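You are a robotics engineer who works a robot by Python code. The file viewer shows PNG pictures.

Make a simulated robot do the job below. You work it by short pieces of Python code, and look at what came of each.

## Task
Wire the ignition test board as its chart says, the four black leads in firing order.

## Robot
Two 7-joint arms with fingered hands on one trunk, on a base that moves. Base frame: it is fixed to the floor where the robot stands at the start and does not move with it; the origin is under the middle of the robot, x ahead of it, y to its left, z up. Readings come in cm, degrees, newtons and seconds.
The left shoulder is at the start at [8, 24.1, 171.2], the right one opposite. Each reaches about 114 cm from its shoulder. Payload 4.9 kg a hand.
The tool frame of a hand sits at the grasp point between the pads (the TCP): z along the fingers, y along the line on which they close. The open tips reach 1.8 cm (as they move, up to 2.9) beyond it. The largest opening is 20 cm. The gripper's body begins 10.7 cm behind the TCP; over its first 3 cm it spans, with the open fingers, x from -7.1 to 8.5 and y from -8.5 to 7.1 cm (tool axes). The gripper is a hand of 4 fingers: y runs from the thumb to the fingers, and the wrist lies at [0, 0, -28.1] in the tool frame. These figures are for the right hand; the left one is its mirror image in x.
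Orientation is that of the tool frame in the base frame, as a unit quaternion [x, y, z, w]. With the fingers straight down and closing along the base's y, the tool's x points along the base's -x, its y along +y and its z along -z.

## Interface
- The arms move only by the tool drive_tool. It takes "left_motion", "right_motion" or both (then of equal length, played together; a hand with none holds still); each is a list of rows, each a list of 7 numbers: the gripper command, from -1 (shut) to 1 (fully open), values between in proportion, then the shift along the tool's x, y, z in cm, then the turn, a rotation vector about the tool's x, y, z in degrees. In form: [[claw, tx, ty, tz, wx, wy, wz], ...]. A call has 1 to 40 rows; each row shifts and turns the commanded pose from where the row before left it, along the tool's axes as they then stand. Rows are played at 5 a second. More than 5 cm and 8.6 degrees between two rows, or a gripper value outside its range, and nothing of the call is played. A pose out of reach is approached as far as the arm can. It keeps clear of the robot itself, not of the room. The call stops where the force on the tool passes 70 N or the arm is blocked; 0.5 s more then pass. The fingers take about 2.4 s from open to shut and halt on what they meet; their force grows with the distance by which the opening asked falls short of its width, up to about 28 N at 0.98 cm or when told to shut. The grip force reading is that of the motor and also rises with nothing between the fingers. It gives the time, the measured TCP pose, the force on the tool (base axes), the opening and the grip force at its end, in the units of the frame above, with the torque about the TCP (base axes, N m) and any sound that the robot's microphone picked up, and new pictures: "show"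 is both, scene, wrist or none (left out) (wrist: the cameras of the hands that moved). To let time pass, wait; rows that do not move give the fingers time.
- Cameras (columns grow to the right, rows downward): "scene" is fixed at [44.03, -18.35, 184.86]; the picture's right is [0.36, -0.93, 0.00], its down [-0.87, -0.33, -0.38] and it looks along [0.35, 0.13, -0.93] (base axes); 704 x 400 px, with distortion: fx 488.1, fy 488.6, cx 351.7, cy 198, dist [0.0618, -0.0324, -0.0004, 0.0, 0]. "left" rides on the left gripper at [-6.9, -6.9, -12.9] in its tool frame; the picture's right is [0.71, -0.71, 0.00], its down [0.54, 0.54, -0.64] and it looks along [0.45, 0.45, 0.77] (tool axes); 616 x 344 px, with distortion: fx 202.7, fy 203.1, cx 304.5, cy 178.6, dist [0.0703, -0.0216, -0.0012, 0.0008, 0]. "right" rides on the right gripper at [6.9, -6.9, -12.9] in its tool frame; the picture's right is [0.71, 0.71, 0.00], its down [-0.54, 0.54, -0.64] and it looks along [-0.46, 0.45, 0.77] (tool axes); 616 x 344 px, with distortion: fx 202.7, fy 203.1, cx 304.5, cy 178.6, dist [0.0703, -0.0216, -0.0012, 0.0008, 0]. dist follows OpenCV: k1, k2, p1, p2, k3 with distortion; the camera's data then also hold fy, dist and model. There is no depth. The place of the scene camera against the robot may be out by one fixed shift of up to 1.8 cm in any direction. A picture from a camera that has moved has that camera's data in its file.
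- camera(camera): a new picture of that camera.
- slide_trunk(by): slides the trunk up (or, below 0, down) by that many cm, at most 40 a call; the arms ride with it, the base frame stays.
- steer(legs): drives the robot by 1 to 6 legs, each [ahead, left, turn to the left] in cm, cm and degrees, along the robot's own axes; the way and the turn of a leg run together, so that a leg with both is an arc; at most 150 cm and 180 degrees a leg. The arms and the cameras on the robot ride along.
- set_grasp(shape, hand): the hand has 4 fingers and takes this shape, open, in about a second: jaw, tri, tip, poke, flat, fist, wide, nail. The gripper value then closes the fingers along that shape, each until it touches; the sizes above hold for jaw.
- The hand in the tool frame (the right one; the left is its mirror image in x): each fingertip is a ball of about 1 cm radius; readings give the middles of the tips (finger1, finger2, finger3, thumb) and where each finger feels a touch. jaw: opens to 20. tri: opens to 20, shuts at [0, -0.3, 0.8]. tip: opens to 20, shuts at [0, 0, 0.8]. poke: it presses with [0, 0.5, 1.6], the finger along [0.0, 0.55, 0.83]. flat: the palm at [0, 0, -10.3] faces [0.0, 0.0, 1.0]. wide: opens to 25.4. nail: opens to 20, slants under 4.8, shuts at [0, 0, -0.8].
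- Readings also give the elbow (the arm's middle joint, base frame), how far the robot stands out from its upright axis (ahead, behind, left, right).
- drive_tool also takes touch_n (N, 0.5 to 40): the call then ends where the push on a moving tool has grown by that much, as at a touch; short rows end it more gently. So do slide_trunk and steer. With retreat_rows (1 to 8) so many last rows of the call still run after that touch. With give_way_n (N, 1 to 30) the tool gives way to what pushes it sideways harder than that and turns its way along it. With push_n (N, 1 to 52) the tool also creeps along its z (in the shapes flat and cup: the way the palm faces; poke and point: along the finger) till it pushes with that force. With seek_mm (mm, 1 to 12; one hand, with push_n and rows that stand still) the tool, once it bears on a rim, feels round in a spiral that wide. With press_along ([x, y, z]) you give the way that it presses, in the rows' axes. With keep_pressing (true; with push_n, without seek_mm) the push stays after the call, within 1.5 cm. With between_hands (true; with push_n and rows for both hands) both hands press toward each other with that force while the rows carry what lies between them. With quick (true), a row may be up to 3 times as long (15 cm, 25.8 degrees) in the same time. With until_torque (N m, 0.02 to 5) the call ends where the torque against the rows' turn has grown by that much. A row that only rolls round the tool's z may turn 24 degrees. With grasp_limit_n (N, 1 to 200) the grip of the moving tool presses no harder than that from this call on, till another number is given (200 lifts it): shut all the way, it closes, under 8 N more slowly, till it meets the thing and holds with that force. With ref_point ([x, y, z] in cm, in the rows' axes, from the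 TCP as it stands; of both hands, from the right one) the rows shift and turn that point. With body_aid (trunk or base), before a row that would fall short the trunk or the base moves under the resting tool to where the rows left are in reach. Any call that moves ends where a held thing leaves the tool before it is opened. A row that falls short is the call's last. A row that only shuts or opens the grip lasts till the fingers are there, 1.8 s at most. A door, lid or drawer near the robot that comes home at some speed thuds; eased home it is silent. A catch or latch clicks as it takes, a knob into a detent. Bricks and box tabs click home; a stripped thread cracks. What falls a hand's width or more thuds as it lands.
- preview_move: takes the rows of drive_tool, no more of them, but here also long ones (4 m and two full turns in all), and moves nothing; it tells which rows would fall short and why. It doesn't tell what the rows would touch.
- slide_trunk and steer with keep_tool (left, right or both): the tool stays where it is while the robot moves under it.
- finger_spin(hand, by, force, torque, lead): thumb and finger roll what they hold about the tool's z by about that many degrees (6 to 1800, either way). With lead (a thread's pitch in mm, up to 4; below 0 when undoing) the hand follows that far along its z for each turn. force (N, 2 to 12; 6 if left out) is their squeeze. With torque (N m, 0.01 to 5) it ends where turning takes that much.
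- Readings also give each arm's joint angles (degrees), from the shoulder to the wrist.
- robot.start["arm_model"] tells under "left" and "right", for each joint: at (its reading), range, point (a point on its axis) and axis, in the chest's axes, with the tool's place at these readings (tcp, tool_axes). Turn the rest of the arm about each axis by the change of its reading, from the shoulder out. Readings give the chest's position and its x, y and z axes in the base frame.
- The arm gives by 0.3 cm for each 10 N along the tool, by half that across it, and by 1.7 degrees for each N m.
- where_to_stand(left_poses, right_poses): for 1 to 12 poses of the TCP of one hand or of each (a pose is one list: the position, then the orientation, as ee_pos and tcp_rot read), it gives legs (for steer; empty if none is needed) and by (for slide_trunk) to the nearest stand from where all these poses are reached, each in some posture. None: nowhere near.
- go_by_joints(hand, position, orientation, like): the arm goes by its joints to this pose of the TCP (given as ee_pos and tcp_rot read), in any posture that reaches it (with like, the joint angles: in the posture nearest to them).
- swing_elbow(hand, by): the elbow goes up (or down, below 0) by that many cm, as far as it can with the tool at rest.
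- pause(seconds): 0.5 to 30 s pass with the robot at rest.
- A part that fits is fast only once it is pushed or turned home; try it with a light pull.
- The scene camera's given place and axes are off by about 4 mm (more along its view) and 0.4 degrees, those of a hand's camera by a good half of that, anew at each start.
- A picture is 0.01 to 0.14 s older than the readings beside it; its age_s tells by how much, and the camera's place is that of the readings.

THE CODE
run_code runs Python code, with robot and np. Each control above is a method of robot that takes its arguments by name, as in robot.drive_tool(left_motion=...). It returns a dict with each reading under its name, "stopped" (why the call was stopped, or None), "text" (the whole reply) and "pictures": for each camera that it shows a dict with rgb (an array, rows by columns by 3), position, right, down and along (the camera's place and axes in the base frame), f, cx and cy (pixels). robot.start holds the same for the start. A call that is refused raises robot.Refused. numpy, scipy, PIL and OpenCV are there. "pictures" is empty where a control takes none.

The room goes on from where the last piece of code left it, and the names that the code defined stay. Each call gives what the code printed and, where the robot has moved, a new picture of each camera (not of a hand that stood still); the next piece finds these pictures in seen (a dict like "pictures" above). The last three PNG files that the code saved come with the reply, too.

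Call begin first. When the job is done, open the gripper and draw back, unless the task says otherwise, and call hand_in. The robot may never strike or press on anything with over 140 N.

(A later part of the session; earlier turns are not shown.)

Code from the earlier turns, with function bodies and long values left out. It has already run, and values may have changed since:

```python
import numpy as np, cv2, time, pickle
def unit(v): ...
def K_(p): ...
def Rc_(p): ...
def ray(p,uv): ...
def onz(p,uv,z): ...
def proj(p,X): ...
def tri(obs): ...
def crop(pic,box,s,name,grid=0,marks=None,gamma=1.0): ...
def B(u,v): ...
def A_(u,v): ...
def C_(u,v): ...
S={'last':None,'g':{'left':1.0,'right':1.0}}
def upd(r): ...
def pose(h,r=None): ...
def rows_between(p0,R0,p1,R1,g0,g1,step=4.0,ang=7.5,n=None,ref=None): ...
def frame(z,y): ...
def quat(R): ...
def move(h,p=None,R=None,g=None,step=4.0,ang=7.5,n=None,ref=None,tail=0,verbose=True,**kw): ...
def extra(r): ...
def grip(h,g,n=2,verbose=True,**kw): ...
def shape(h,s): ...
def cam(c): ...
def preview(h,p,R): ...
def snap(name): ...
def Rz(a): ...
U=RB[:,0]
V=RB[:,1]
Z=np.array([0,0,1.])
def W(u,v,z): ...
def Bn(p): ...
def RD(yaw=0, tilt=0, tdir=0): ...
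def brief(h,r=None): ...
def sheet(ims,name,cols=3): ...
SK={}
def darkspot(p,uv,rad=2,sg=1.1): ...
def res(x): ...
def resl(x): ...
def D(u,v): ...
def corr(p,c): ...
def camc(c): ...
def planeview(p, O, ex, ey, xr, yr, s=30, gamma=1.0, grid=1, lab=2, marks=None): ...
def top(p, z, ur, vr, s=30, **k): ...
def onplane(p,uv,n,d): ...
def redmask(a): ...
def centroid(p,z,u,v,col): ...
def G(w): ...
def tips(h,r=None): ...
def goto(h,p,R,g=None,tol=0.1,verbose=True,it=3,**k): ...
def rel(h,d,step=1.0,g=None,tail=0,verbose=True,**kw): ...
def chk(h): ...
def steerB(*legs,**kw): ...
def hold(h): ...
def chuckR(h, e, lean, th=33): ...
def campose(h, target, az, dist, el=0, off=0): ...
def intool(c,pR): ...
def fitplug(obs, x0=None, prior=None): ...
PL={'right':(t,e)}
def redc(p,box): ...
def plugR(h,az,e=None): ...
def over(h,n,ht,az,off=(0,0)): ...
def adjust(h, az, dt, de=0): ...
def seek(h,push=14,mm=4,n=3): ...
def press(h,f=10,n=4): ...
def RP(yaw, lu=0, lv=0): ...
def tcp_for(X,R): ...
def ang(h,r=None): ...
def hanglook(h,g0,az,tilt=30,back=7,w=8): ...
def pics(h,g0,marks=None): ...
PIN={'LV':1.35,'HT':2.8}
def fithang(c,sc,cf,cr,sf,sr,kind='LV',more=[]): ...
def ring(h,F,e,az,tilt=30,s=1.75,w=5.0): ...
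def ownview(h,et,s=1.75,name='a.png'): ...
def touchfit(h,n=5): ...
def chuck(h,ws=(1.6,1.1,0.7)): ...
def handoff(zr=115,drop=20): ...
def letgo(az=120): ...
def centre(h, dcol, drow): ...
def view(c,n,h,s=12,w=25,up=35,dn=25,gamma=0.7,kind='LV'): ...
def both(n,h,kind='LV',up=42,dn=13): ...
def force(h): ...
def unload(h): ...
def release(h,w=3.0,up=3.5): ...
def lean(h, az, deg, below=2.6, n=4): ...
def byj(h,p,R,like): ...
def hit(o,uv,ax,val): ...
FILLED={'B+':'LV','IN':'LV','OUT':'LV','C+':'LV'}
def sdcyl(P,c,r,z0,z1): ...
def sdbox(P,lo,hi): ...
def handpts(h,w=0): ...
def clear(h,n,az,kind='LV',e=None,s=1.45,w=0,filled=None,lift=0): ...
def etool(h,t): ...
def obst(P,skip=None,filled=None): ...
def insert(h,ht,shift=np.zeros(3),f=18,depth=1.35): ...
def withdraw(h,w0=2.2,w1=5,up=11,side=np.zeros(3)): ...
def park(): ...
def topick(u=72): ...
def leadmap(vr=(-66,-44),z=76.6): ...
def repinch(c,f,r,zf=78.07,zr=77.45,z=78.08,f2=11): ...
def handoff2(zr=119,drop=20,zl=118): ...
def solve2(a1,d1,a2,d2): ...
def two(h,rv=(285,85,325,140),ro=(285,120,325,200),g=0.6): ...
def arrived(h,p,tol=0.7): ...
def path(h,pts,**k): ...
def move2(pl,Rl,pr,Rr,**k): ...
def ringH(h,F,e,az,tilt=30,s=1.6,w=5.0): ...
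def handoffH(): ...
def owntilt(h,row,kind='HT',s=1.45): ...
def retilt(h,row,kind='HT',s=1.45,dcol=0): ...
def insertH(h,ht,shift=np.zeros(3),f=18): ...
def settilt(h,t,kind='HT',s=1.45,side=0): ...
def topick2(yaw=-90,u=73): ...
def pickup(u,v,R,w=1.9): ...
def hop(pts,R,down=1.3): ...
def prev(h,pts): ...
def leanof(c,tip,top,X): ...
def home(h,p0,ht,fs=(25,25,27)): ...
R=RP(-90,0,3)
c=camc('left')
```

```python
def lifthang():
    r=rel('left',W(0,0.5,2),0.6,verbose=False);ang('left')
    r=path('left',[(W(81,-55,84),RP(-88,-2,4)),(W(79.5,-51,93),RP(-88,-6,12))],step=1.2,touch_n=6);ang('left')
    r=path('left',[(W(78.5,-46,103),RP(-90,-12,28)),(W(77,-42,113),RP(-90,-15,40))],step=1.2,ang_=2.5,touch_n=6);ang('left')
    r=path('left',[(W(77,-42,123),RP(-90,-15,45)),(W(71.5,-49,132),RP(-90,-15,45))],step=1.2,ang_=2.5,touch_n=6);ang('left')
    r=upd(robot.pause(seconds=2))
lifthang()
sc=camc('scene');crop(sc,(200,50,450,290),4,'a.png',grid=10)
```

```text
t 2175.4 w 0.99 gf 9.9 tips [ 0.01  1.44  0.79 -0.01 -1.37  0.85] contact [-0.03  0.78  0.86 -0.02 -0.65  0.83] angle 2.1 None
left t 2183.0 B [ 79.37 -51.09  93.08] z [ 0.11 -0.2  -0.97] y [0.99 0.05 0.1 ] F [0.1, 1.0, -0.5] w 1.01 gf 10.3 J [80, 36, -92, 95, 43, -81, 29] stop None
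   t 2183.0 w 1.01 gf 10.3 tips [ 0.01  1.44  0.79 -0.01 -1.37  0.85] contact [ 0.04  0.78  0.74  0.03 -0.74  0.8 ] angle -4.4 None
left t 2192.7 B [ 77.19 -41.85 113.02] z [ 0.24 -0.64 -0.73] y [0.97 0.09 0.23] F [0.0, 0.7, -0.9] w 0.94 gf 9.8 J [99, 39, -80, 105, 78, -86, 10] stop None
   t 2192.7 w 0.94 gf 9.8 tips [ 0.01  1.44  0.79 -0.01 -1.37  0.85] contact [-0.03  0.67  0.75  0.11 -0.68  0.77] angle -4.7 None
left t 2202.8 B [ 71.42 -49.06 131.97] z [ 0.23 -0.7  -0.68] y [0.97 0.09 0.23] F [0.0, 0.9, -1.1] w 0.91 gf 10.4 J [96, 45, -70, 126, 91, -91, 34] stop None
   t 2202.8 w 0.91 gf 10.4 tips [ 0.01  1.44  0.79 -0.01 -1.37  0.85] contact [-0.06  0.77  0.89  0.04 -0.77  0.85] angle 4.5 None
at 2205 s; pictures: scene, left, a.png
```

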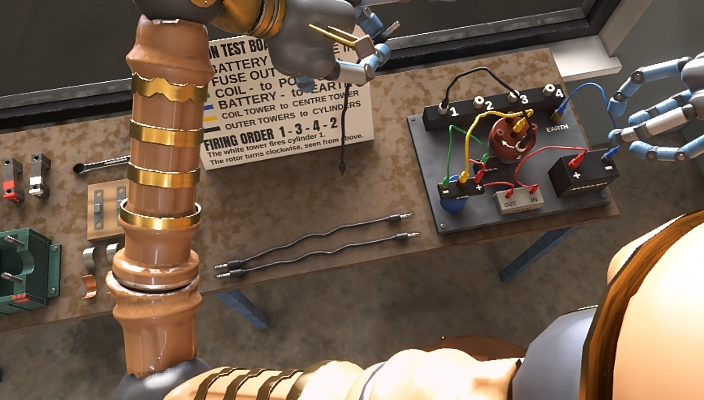

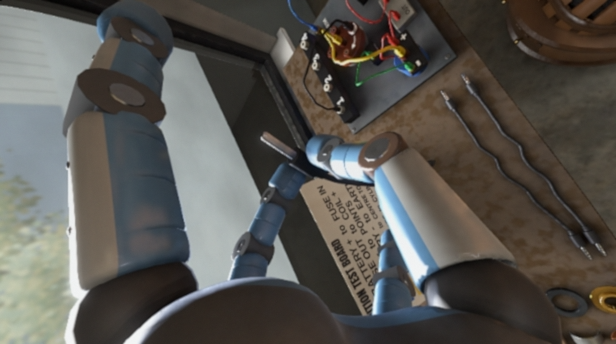

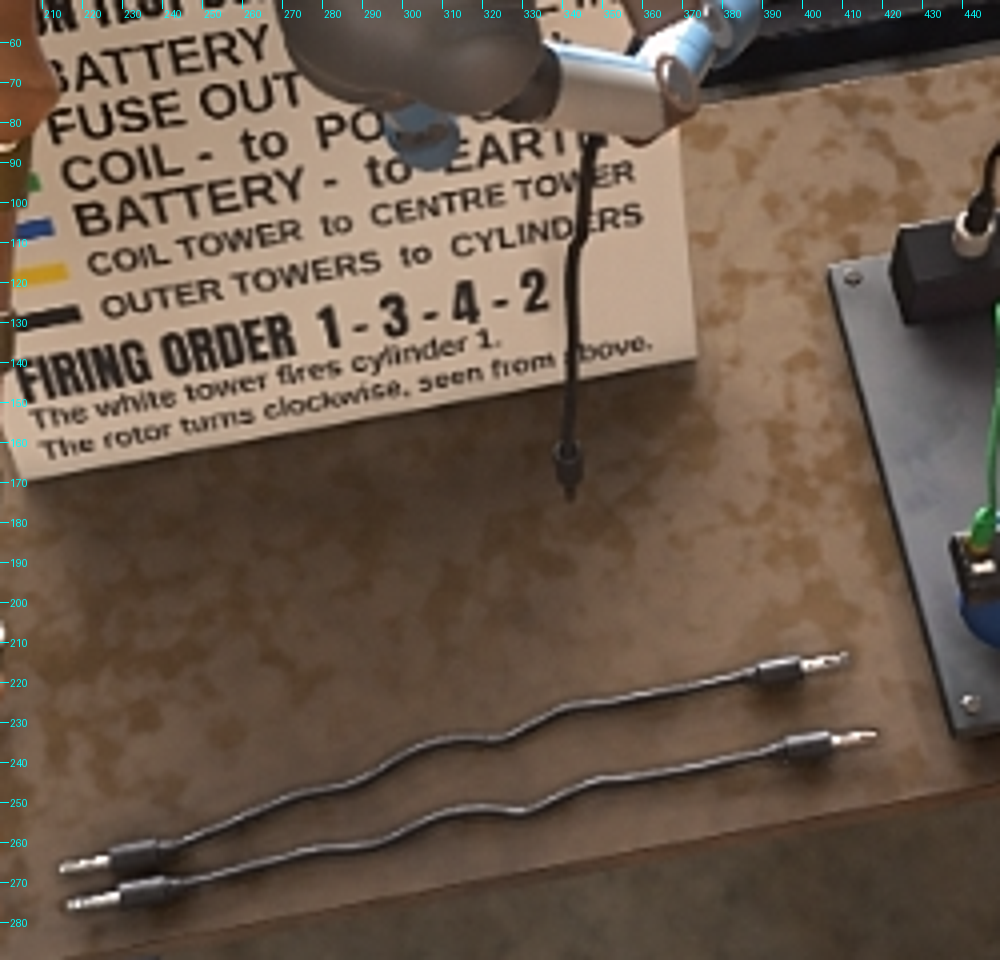

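```python
g0=onz(sc,(341.5,166.5),93.5);print(Bn(g0))
r=move('right',W(66,-62,112),chuckR('right',Z,-V,30),g=G(8),step=3);extra(r)
r=move('right',W(72,-53,104),chuckR('right',Z,-V,30),g=G(8),step=3);extra(r)
hanglook('right',g0,-90,back=7.5)
r=upd(robot.pause(seconds=7));ang('left')
rc,sc=pics('right',g0)
```

```text
[ 72.91 -44.62  93.5 ]
right t 2208.3 B [ 66.2  -62.13 112.05] z [-0.    0.5  -0.87] y [-0.71  0.61  0.36] F [0.9, 0.4, 0.8] w 8.14 gf 0.1 J [14, 41, -74, 102, 57, -83, -74] stop None
right t 2210.0 B [ 71.73 -52.82 104.08] z [ 0.    0.5  -0.87] y [-0.71  0.61  0.35] F [0.8, -0.7, -0.1] w 8.14 gf 0.1 J [-2, 45, -70, 78, 58, -70, -79] stop None
   off by [-0.33  0.01  0.08] 0.3
right t 2212.2 B [ 73.05 -52.56  95.23] z [ 0.    0.5  -0.87] y [-0.71  0.61  0.35] F [0.2, -0.5, 0.4] w 8.14 gf 0.1 J [-7, 43, -69, 64, 60, -61, -87] stop None
   t 2219.2 w 1.02 gf 9.6 tips [ 0.01  1.44  0.79 -0.01 -1.37  0.85] contact [ 0.    0.77  0.86 -0.03 -0.7   0.85] angle 3.0 None
at 2219 s; pictures: scene, right, a.png
```

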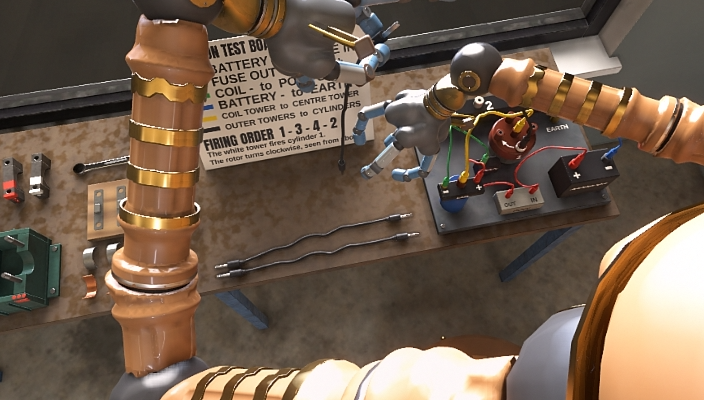

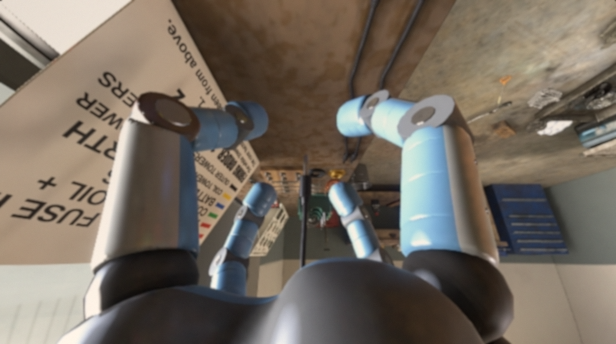

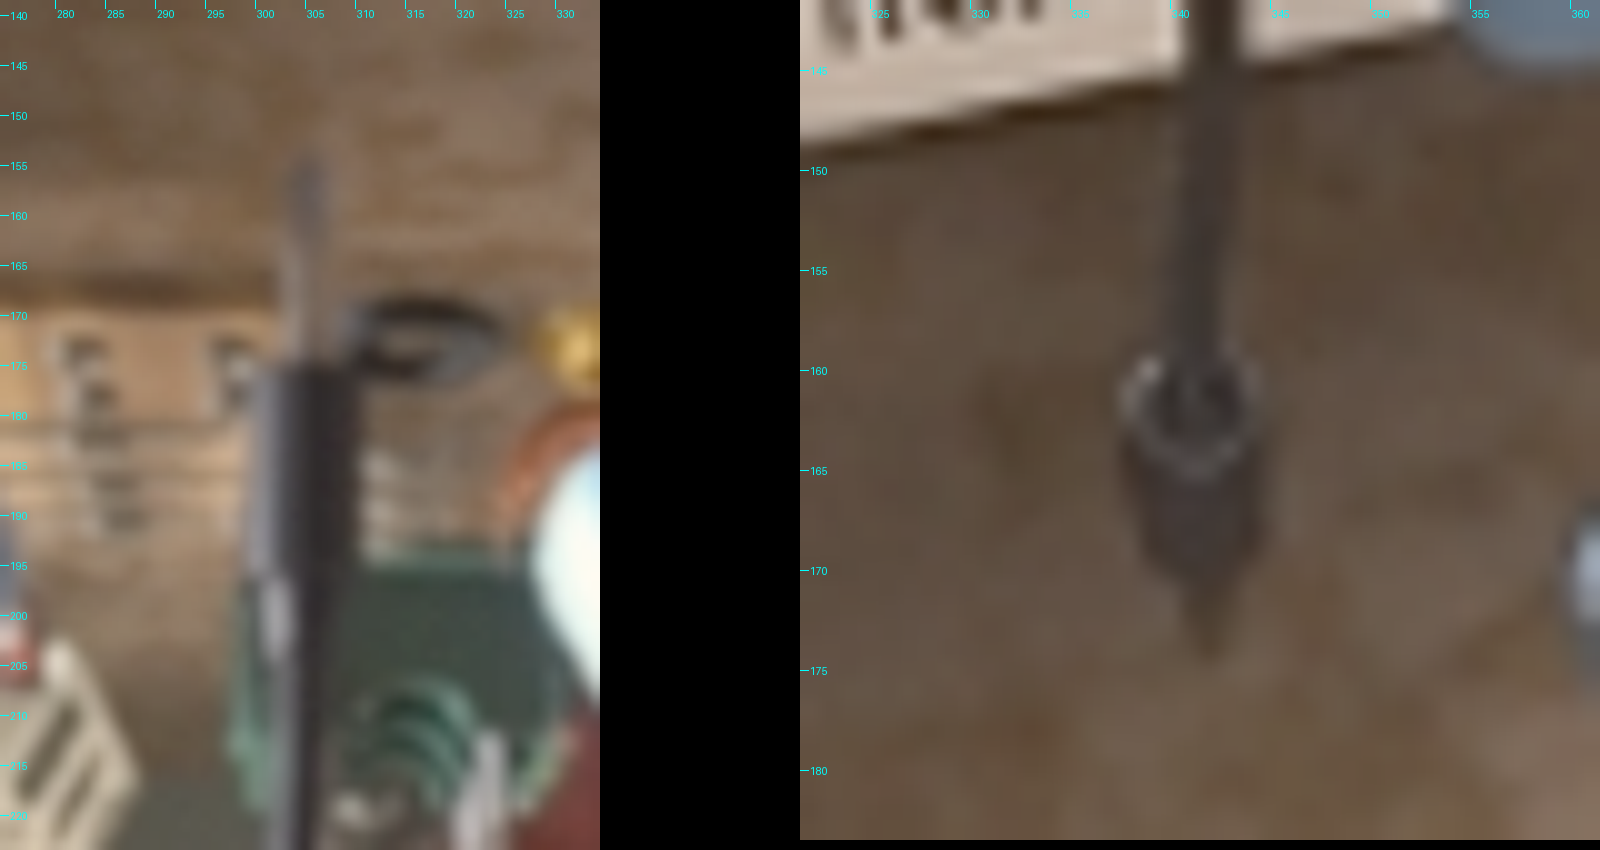

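```python
F,e=fithang(rc,sc,(305.3,175.3),(304.5,196.2),(341.5,167.6),(341.1,161.6),kind='HT')
im=ringH('right',F+W(-0.2,0,0),e,-90,s=1.55)
```

```text
front [ 72.86 -44.58  92.92] e [ 0.03 -0.02  1.  ] [-0.49 -0.78 -0.05  0.98 -0.33  1.05  0.47 -0.05]
rel [-0.36  0.32 -0.87] 29.0
right t 2224.6 B [ 72.59 -45.09  95.17] z [ 0.    0.5  -0.87] y [-0.7   0.62  0.35] F [-0.3, -0.6, -0.5] w 5.0 gf 0.0 J [-19, 47, -66, 54, 61, -57, -86] stop None
want front/rear rows [144.74 173.54] px/cm 10.7
at 2226 s; pictures: scene, right, a.png
```

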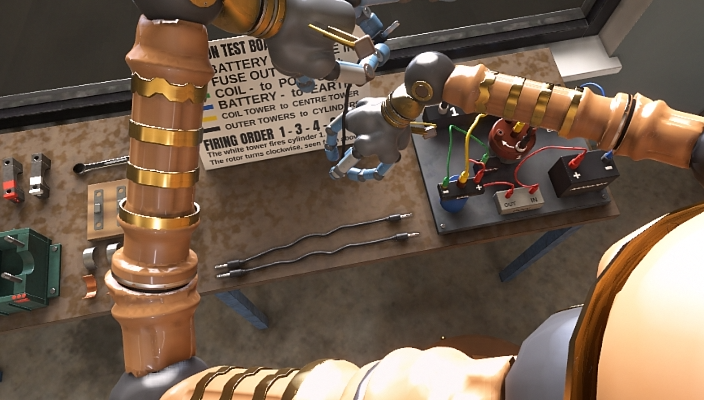

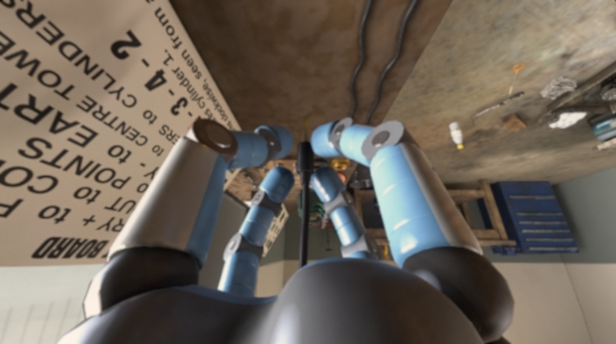

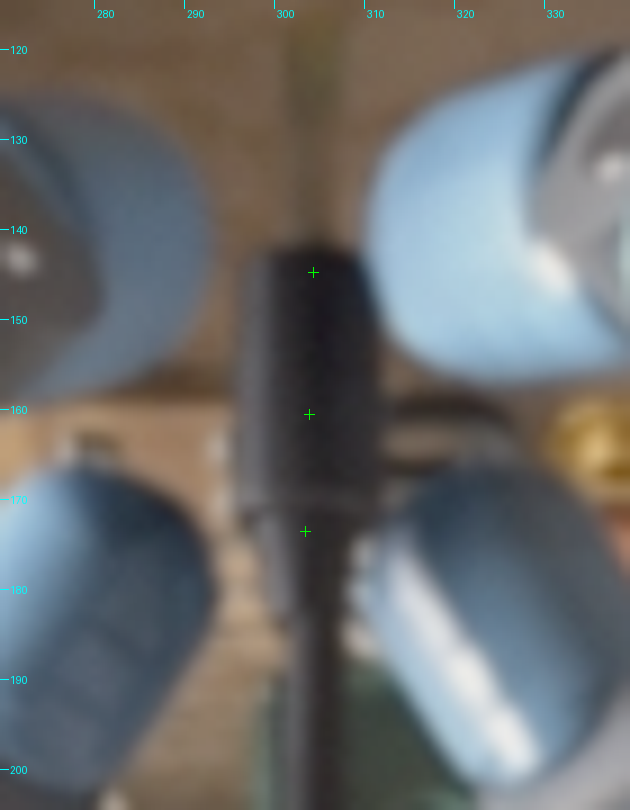

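```python
centre('right',2.2,-1.4)
c_,e_=chuck('right',ws=(2.0,1.5,0.9))
im=ownview('right',e_,1.45)
PL['right']=(c_-(PIN['HT']+1.45)*e_,e_)
assert all(t is not None for t in S['last']['right_touch'])
handoff2(zr=125,drop=24,zl=124)
```

```text
right touching [ True  True  True  True] gf 28.4 tips [ 1.39 -0.06  0.54  0.1   1.41  0.46 -1.48 -0.04  0.51  0.01 -1.45  0.55] 
   centre [ 0.   -0.03  0.57] e [-0.22  0.16 -0.96] tilt 15.6
want front/rear rows [150.42 175.26] px/cm 9.4
   t 2235.3 w 0.87 gf 10.1 tips [-0.04  1.51  0.81  0.02 -1.33  0.77] contact [-0.03  0.75  0.84  0.03 -0.68  0.77] angle 1.2 None
left t 2242.2 B [ 68.14 -35.89 101.1 ] z [ 0.17 -0.42 -0.89] y [-0.72 -0.67  0.18] F [-0.2, -0.6, 0.4] w 1.12 gf 10.2 J [108, 9, -66, 108, 38, -110, -149] stop None
right t 2242.2 B [ 70.04 -49.15 125.  ] z [ 0.    0.14 -0.99] y [-0.71  0.7   0.1 ] F [-0.4, 1.1, -0.1] w 1.91 gf 28.1 J [-17, 68, -66, 78, 64, -98, -59] stop None
   t 2242.2 w 1.12 gf 10.2 tips [-0.07  1.46  0.87  0.02 -1.33  0.77] contact [ 0.01  0.85  0.8   0.04 -0.66  0.63] angle -9.3 None
    right [[1.39, -0.01, 0.61], [-0.05, 1.43, 0.39], [-1.39, 0.07, 0.51], [-0.01, -1.41, 0.55]] [[0.67, -0.01, 0.73], [-0.09, 0.8, 0.44], [-0.81, -0.04, 0.35], [0.0, -0.72, 0.61]]
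at 2242 s; pictures: scene, right, left, a.png
```

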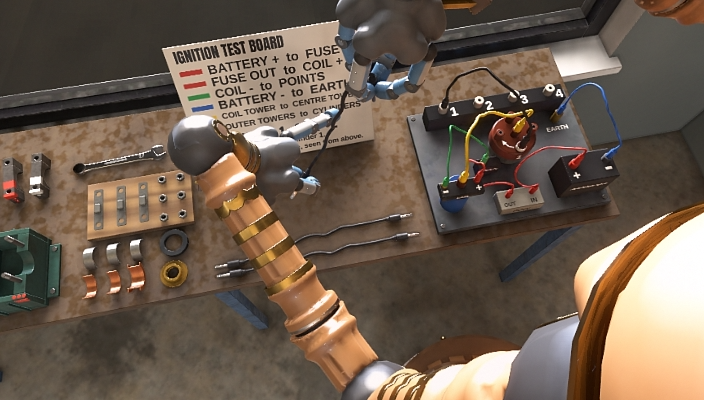

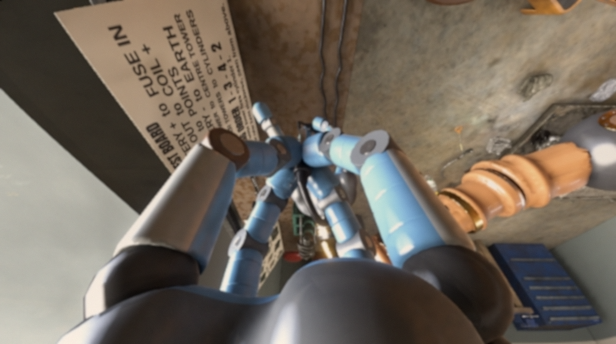

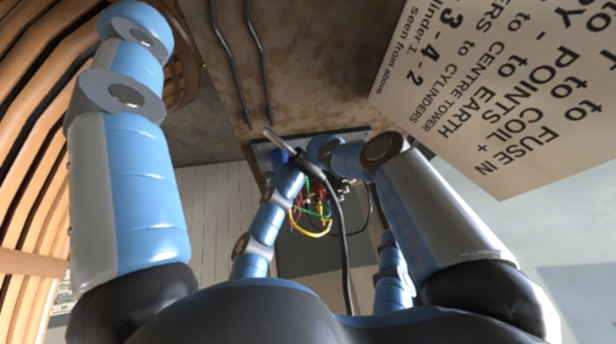

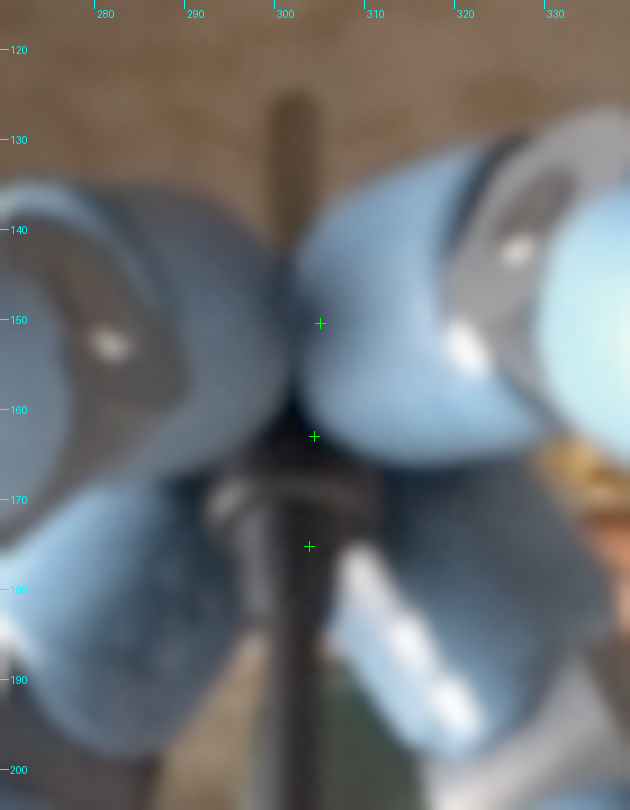

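```python
letgo()
lc=camc('left');sc=camc('scene')
sheet([crop(lc,(250,110,390,260),6,None,grid=10),crop(sc,(260,90,400,240),6,None,grid=10)],'a.png',2)
```

```text
left t 2258.5 B [ 65.14 -25.91 101.97] z [ 0.23 -0.41 -0.88] y [-0.3  -0.89  0.33] F [-0.8, 0.0, -0.5] w 8.04 gf 0.0 J [93, 10, -38, 105, 37, -115, -133] stop None
    right [[1.38, -0.06, 0.61], [0.09, 1.4, 0.49], [-1.39, 0.07, 0.51], [-0.01, -1.41, 0.55]] [[0.75, 0.01, 0.57], [0.15, 0.83, 0.47], [-0.82, 0.03, 0.31], [-0.04, -0.67, 0.58]]
at 2259 s; pictures: scene, left, a.png
```

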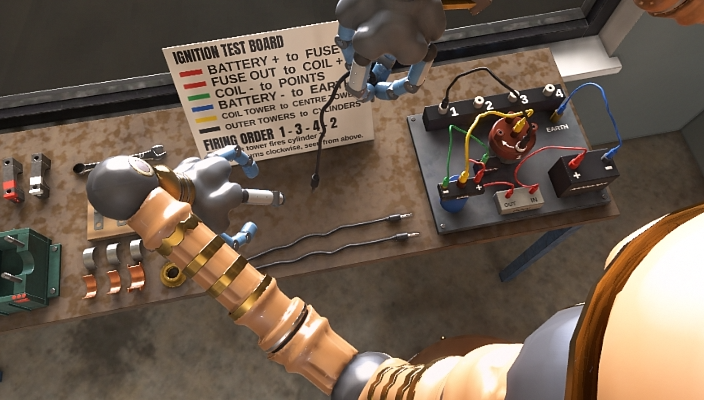

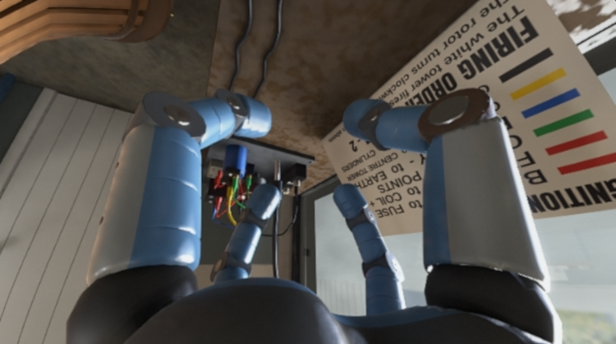

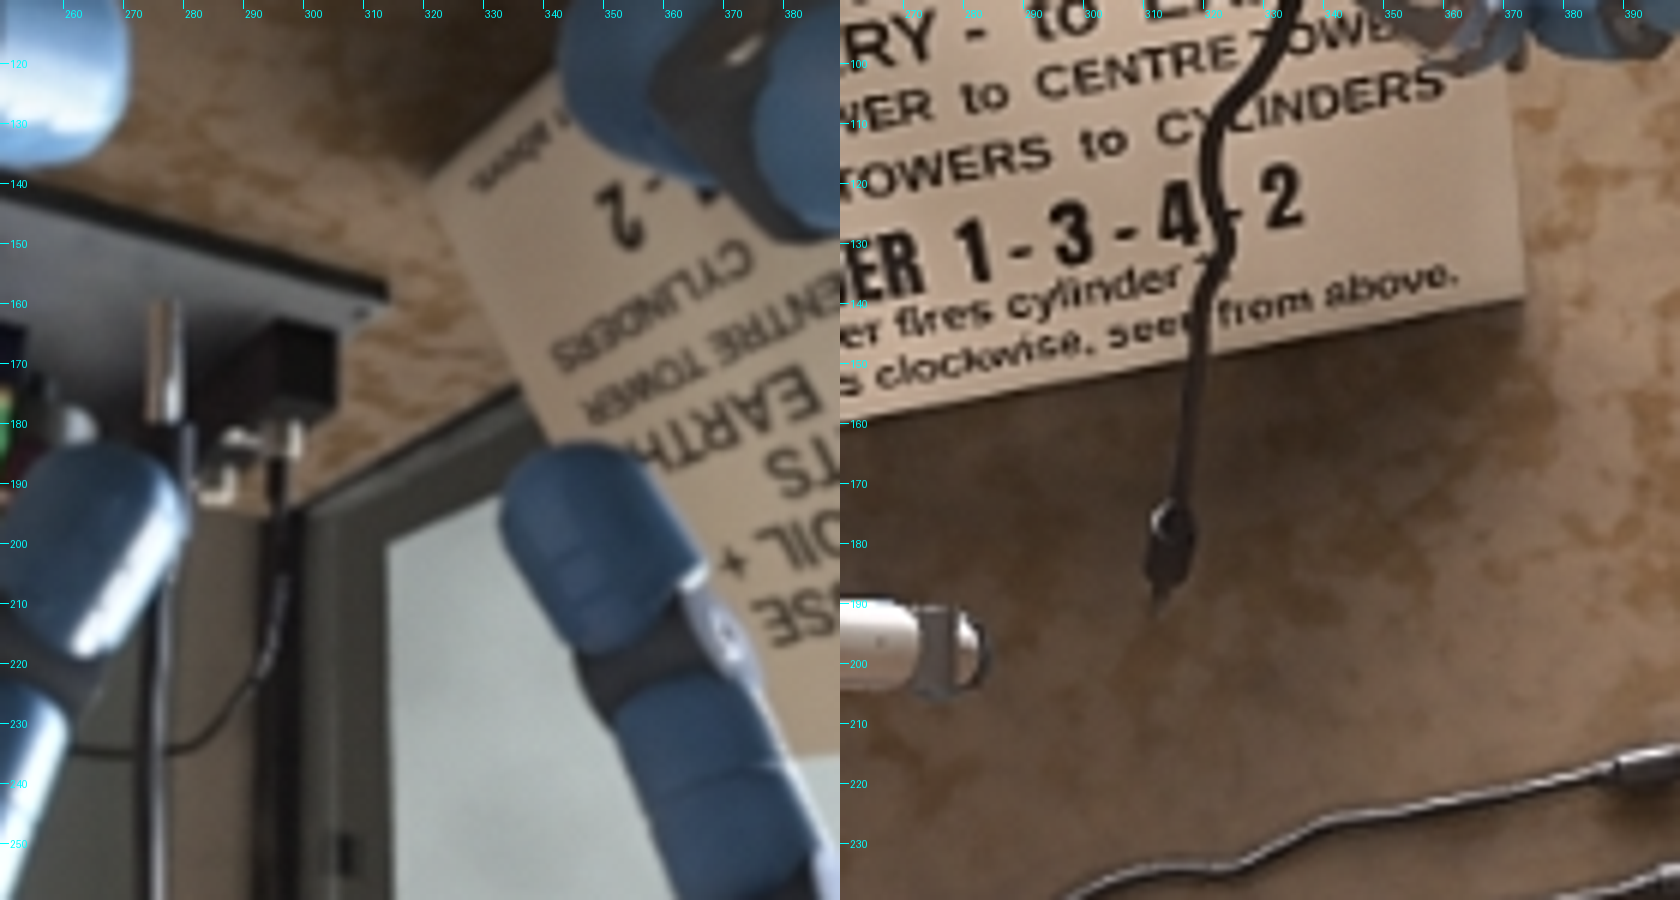

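```python
g0=tri([(lc,(276.5,190)),(sc,(314,181))])[0];print(Bn(g0))
hanglook('left',g0,120,back=8)
r=upd(robot.pause(seconds=8))
lc,sc=pics('left',g0)
```

```text
[ 67.95 -38.55  99.5 ]
left t 2260.4 B [ 63.82 -31.22 101.33] z [ 0.25 -0.44 -0.86] y [-0.31 -0.88  0.36] F [0.3, -0.2, 0.5] w 8.03 gf 0.1 J [94, 2, -37, 110, 34, -115, -135] stop None
at 2268 s; pictures: scene, left, a.png
```

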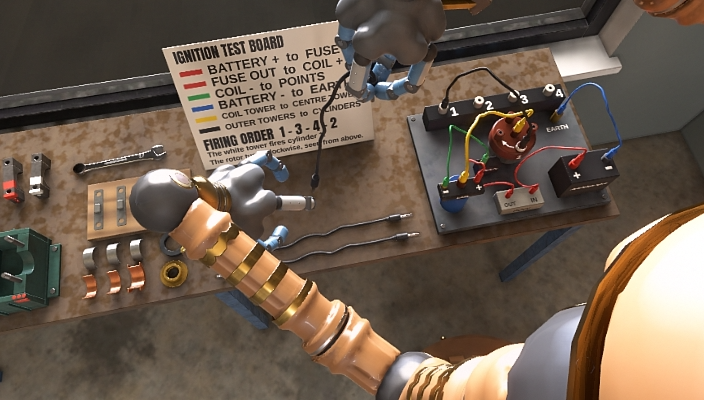

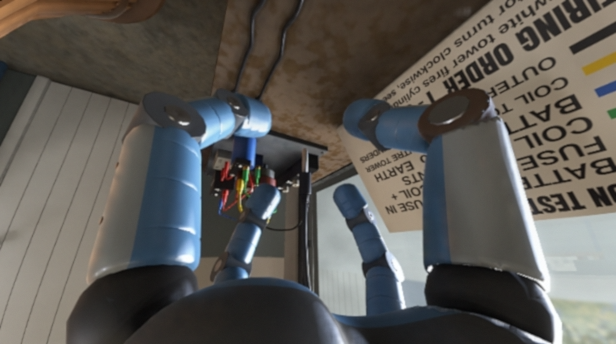

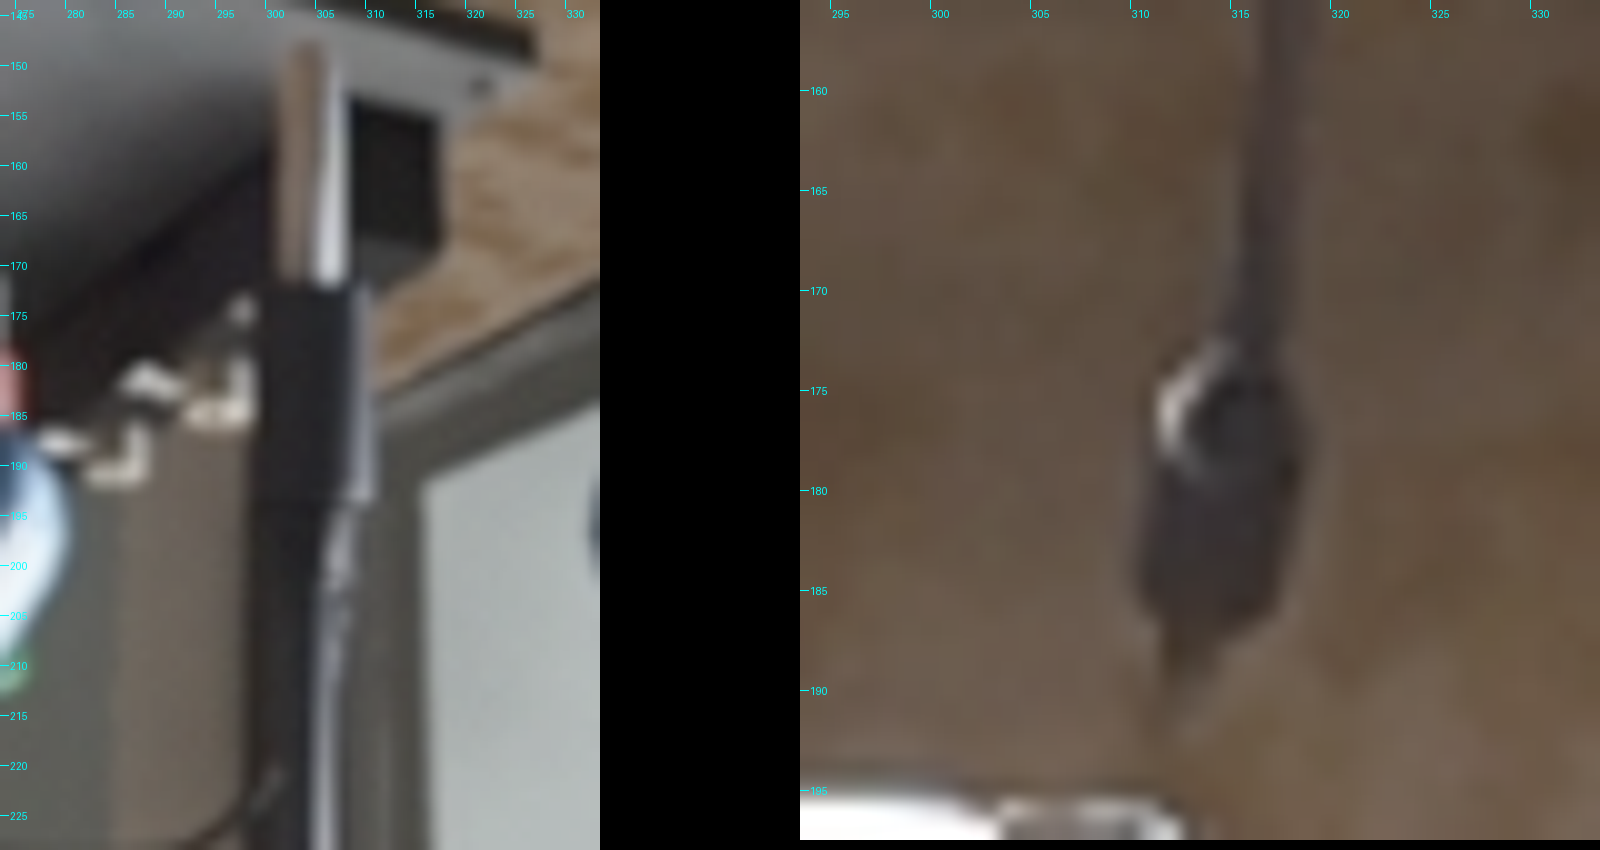

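```python
F,e=fithang(lc,sc,(304.7,171.8),(304.7,193.5),(313.7,184.2),(315.1,176.6),kind='HT')
lt=np.degrees(np.arcsin(-e@(Rz(125)@U)));print(lt)
im=ringH('left',F+0.5*(Rz(125)@U),e,125,tilt=29-lt,s=1.7)
```

```text
front [ 67.97 -38.42  97.93] e [ 0.1  -0.18  0.98] [ 0.37 -0.59  0.26  0.82  0.47  0.4   0.17  0.43]
11.640372369578845
rel [ 0.33  0.36 -0.87] 29.0
left t 2272.4 B [ 67.65 -38.09 100.44] z [ 0.16 -0.24 -0.96] y [-0.19 -0.96  0.21] F [-0.2, 0.4, 0.4] w 5.01 gf 0.1 J [84, 0, -44, 115, 18, -112, -120] stop None
want front/rear rows [145.99 175.96] px/cm 11.3
at 2274 s; pictures: scene, left, a.png
```

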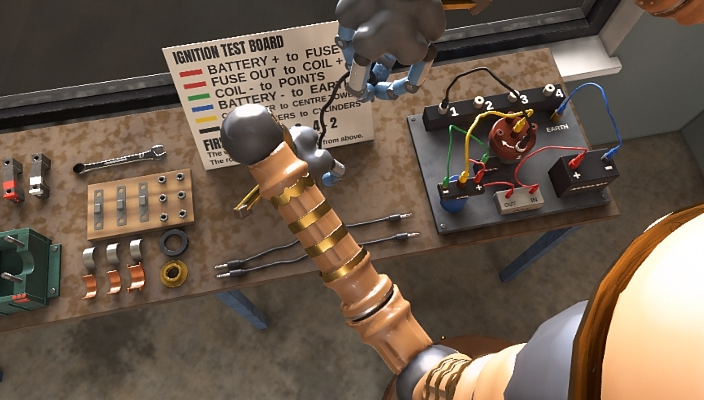

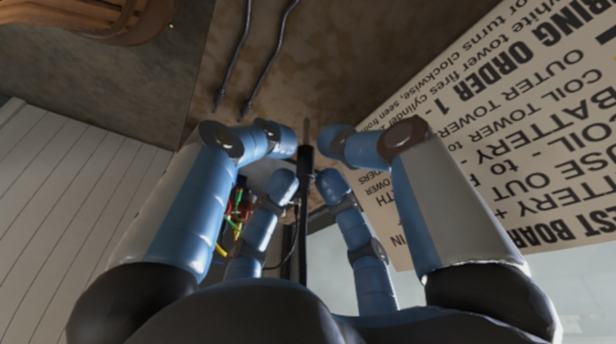

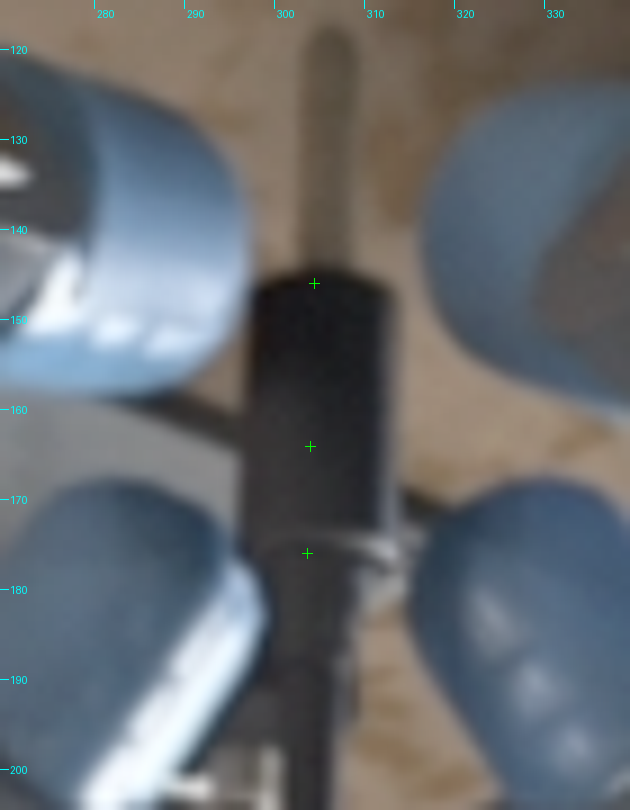

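```python
centre('left',-1.3,0.2)
c_,e_=chuck('left',ws=(2.0,1.5,0.9))
PL['left']=(c_-(PIN['HT']+1.45)*e_,e_)
im=ownview('left',e_,1.45)
Fd=dict(FILLED)
for n in ('tL','tF','tR'):
    for t in (4,10):
        print(n,t,[(az,clear('left',n,az,w=0.12,e=etool('left',t),filled=Fd)[0]) for a0 in (0,90,180,-90) for az in (a0-12,a0-6,a0,a0+6,a0+12)])
    Fd[n]='HT'
```

```text
left touching [ True  True  True  True] gf 28.4 tips [-1.33  0.03  0.62  0.04  1.44  0.48  1.38  0.02  0.49  0.01 -1.43  0.62] 
   centre [-0.07 -0.06  0.55] e [ 0.16  0.12 -0.98] tilt 11.2
want front/rear rows [151.86 176.28] px/cm 9.2
tL 4 [(-12, 0.08), (-6, -0.09), (0, -0.11), (6, 0.0), (12, 0.23), (78, 0.27), (84, 0.02), (90, -0.11), (96, -0.09), (102, 0.06), (168, -0.04), (174, -0.38), (180, -0.57), (186, -0.53), (192, -0.29), (-102, -0.26), (-96, -0.52), (-90, -0.57), (-84, -0.4), (-78, -0.08)]
tL 10 [(-12, 0.29), (-6, 0.23), (0, 0.28), (6, 0.43), (12, 0.2), (78, 0.5), (84, 0.45), (90, 0.29), (96, 0.23), (102, 0.28), (168, -0.03), (174, -0.52), (180, -0.86), (186, -0.88), (192, -0.76), (-102, -0.72), (-96, -0.88), (-90, -0.87), (-84, -0.56), (-78, -0.08)]
tF 4 [(-12, 0.28), (-6, 0.03), (0, -0.11), (6, -0.09), (12, 0.07), (78, -0.03), (84, -0.37), (90, -0.55), (96, -0.51), (102, -0.3), (168, -0.27), (174, -0.5), (180, -0.55), (186, -0.39), (192, -0.07), (-102, 0.09), (-96, -0.08), (-90, -0.11), (-84, 0.01), (-78, 0.21)]
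tF 10 [(-12, 0.5), (-6, 0.46), (0, 0.29), (6, 0.22), (12, 0.28), (78, -0.03), (84, -0.53), (90, -0.9), (96, -0.93), (102, -0.78), (168, -0.74), (174, -0.93), (180, -0.92), (186, -0.58), (192, -0.09), (-102, 0.29), (-96, 0.22), (-90, 0.27), (-84, 0.43), (-78, 0.18)]
tR 4 [(-12, -0.03), (-6, -0.36), (0, -0.55), (6, -0.51), (12, -0.27), (78, -0.25), (84, -0.5), (90, -0.55), (96, -0.5), (102, -0.26), (168, -0.25), (174, -0.5), (180, -0.55), (186, -0.37), (192, -0.05), (-102, 0.1), (-96, -0.07), (-90, -0.09), (-84, -0.07), (-78, 0.09)]
tR 10 [(-12, -0.03), (-6, -0.52), (0, -0.85), (6, -0.87), (12, -0.74), (78, -0.72), (84, -0.87), (90, -0.87), (96, -0.89), (102, -0.74), (168, -0.73), (174, -0.89), (180, -0.87), (186, -0.54), (192, -0.06), (-102, 0.3), (-96, 0.24), (-90, 0.3), (-84, 0.25), (-78, 0.3)]
at 2281 s; pictures: scene, left, a.png
```

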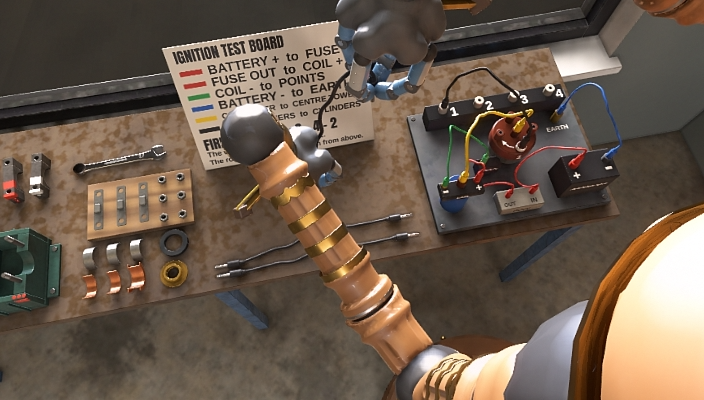

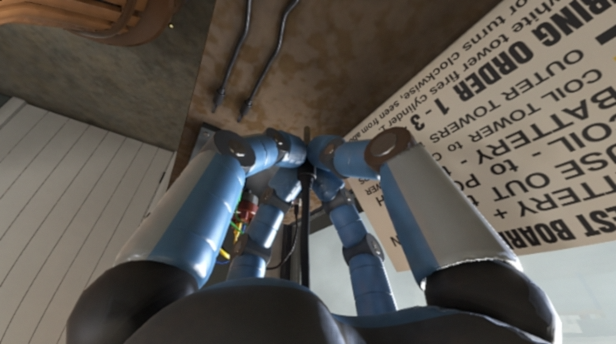

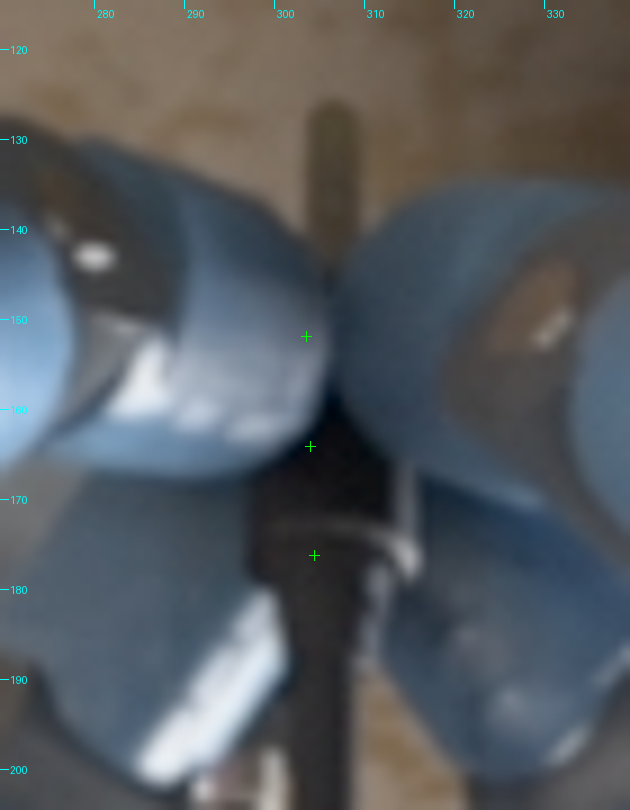

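```python
settilt('left',9)
pL,RL=over('left','tL',1.0,78);print(Bn(pL))
prev('left',[(W(70,-55,114),chuckR('left',Z,Rz(100)@U,12)),(pL+18*Z,RL),(pL,RL)])
pv,Rv=campose('right',SK['tL'],-170,33,22,22);print(Bn(pv))
prev('right',[(W(66,-75,122),chuckR('right',Z,Rz(-110)@U,15)),(W(60,-96,114),chuckR('right',Z,Rz(-140)@U,35)),(pv,Rv)])
print(S['last']['chest position'],Bn(S['last']['chest position']),S['last']['trunk travel left (down, up)'],S['last']['stands out'])
```

```text
[ 76.86 -80.89  94.85]
left 10 left hand would fall short: row 2, 3, 4, 5, 6, 7, 8, 9, 10 (row 2: the arm would meet the other arm; short by 4.8 cm and 5.0 degrees; another posture of the arm reaches the last pose; with body_aid the robot looks for a place from which the rows are in reach)
left fingertips at the last pose, as now bent (base frame): [[106.7, -28.1, 94.0], [107.3, -30.0, 94.4], [109.2, -29.3, 94.4], [108.6, -27.4, 94.0]]
[ 62.63 -83.39 100.58]
right 10 every row is in reach
right fingertips at the last pose, as now bent (base frame): [[96.3, -37.6, 99.3], [97.1, -36.8, 100.9], [98.5, -38.3, 100.9], [97.6, -39.1, 99.4]]
[48.46, -56.11, 158.3] [ 11.87 -73.18 158.3 ] [-60.1, 23.9] [59.5, 30.0, 58.5, 33.5]
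at 2281 s; pictures: scene
```

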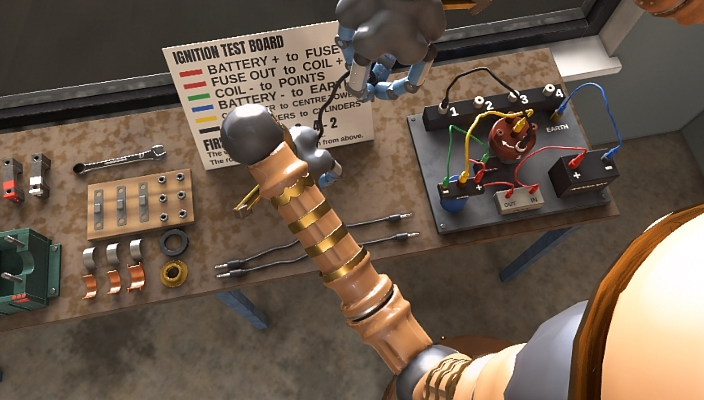

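```python
r=move2(W(70,-52,114),chuckR('left',Z,Rz(100)@U,12),W(66,-75,122),chuckR('right',Z,Rz(-110)@U,15),step=2);chk('left');chk('right')
r=move2(pL+W(0,2,19),RL,W(60,-99,114),chuckR('right',Z,Rz(-140)@U,35),step=2);chk('left');chk('right')
sc=camc('scene');crop(sc,(380,20,700,260),4,'a.png')
```

```text
left t 2284.9 B [ 69.97 -52.11 114.1 ] z [ 0.04 -0.2  -0.98] y [-0.57 -0.81  0.14] F [0.5, 1.0, -0.7] w 1.9 gf 28.2 J [84, 36, -83, 124, 52, -111, -85] stop None
right t 2284.9 B [ 65.94 -74.92 122.05] z [ 0.09  0.24 -0.97] y [-0.43  0.88  0.18] F [-0.2, 1.0, -0.1] w 1.92 gf 28.1 J [22, 55, -76, 116, 61, -100, -44] stop None
    left [[-1.33, 0.03, 0.62], [0.04, 1.44, 0.48], [1.38, 0.02, 0.49], [0.02, -1.41, 0.58]] [[-0.76, -0.11, 0.68], [0.12, 0.72, 0.46], [0.82, -0.01, 0.4], [0.0, -0.84, 0.72]]
    right [[1.38, -0.06, 0.61], [0.09, 1.4, 0.49], [-1.39, 0.07, 0.51], [-0.01, -1.41, 0.55]] [[0.89, -0.02, 0.63], [0.11, 0.85, 0.44], [-0.76, 0.0, 0.41], [-0.04, -0.78, 0.55]]
left t 2289.0 B [ 76.75 -78.9  113.51] z [-0.03 -0.15 -0.99] y [-0.84 -0.54  0.11] F [0.0, -0.3, -0.5] w 1.89 gf 28.3 J [40, 56, -82, 103, 62, -96, -77] stop None
right t 2289.0 B [ 60.08 -99.03 113.91] z [ 0.44  0.37 -0.82] y [-0.01  0.91  0.4 ] F [0.4, -0.1, -0.6] w 1.91 gf 28.1 J [89, 39, -107, 134, 46, -79, -54] stop None
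    left [[-1.33, 0.03, 0.62], [0.04, 1.44, 0.48], [1.38, 0.02, 0.49], [0.02, -1.41, 0.58]] [[-0.65, 0.02, 0.68], [0.16, 0.74, 0.39], [0.82, 0.04, 0.38], [0.04, -0.83, 0.7]]
    right [[1.38, -0.06, 0.61], [0.09, 1.4, 0.49], [-1.39, 0.07, 0.51], [-0.01, -1.41, 0.55]] [[0.68, 0.02, 0.51], [0.08, 0.72, 0.43], [-0.82, -0.1, 0.38], [0.04, -0.84, 0.65]]
at 2289 s; pictures: scene, right, left, a.png
```

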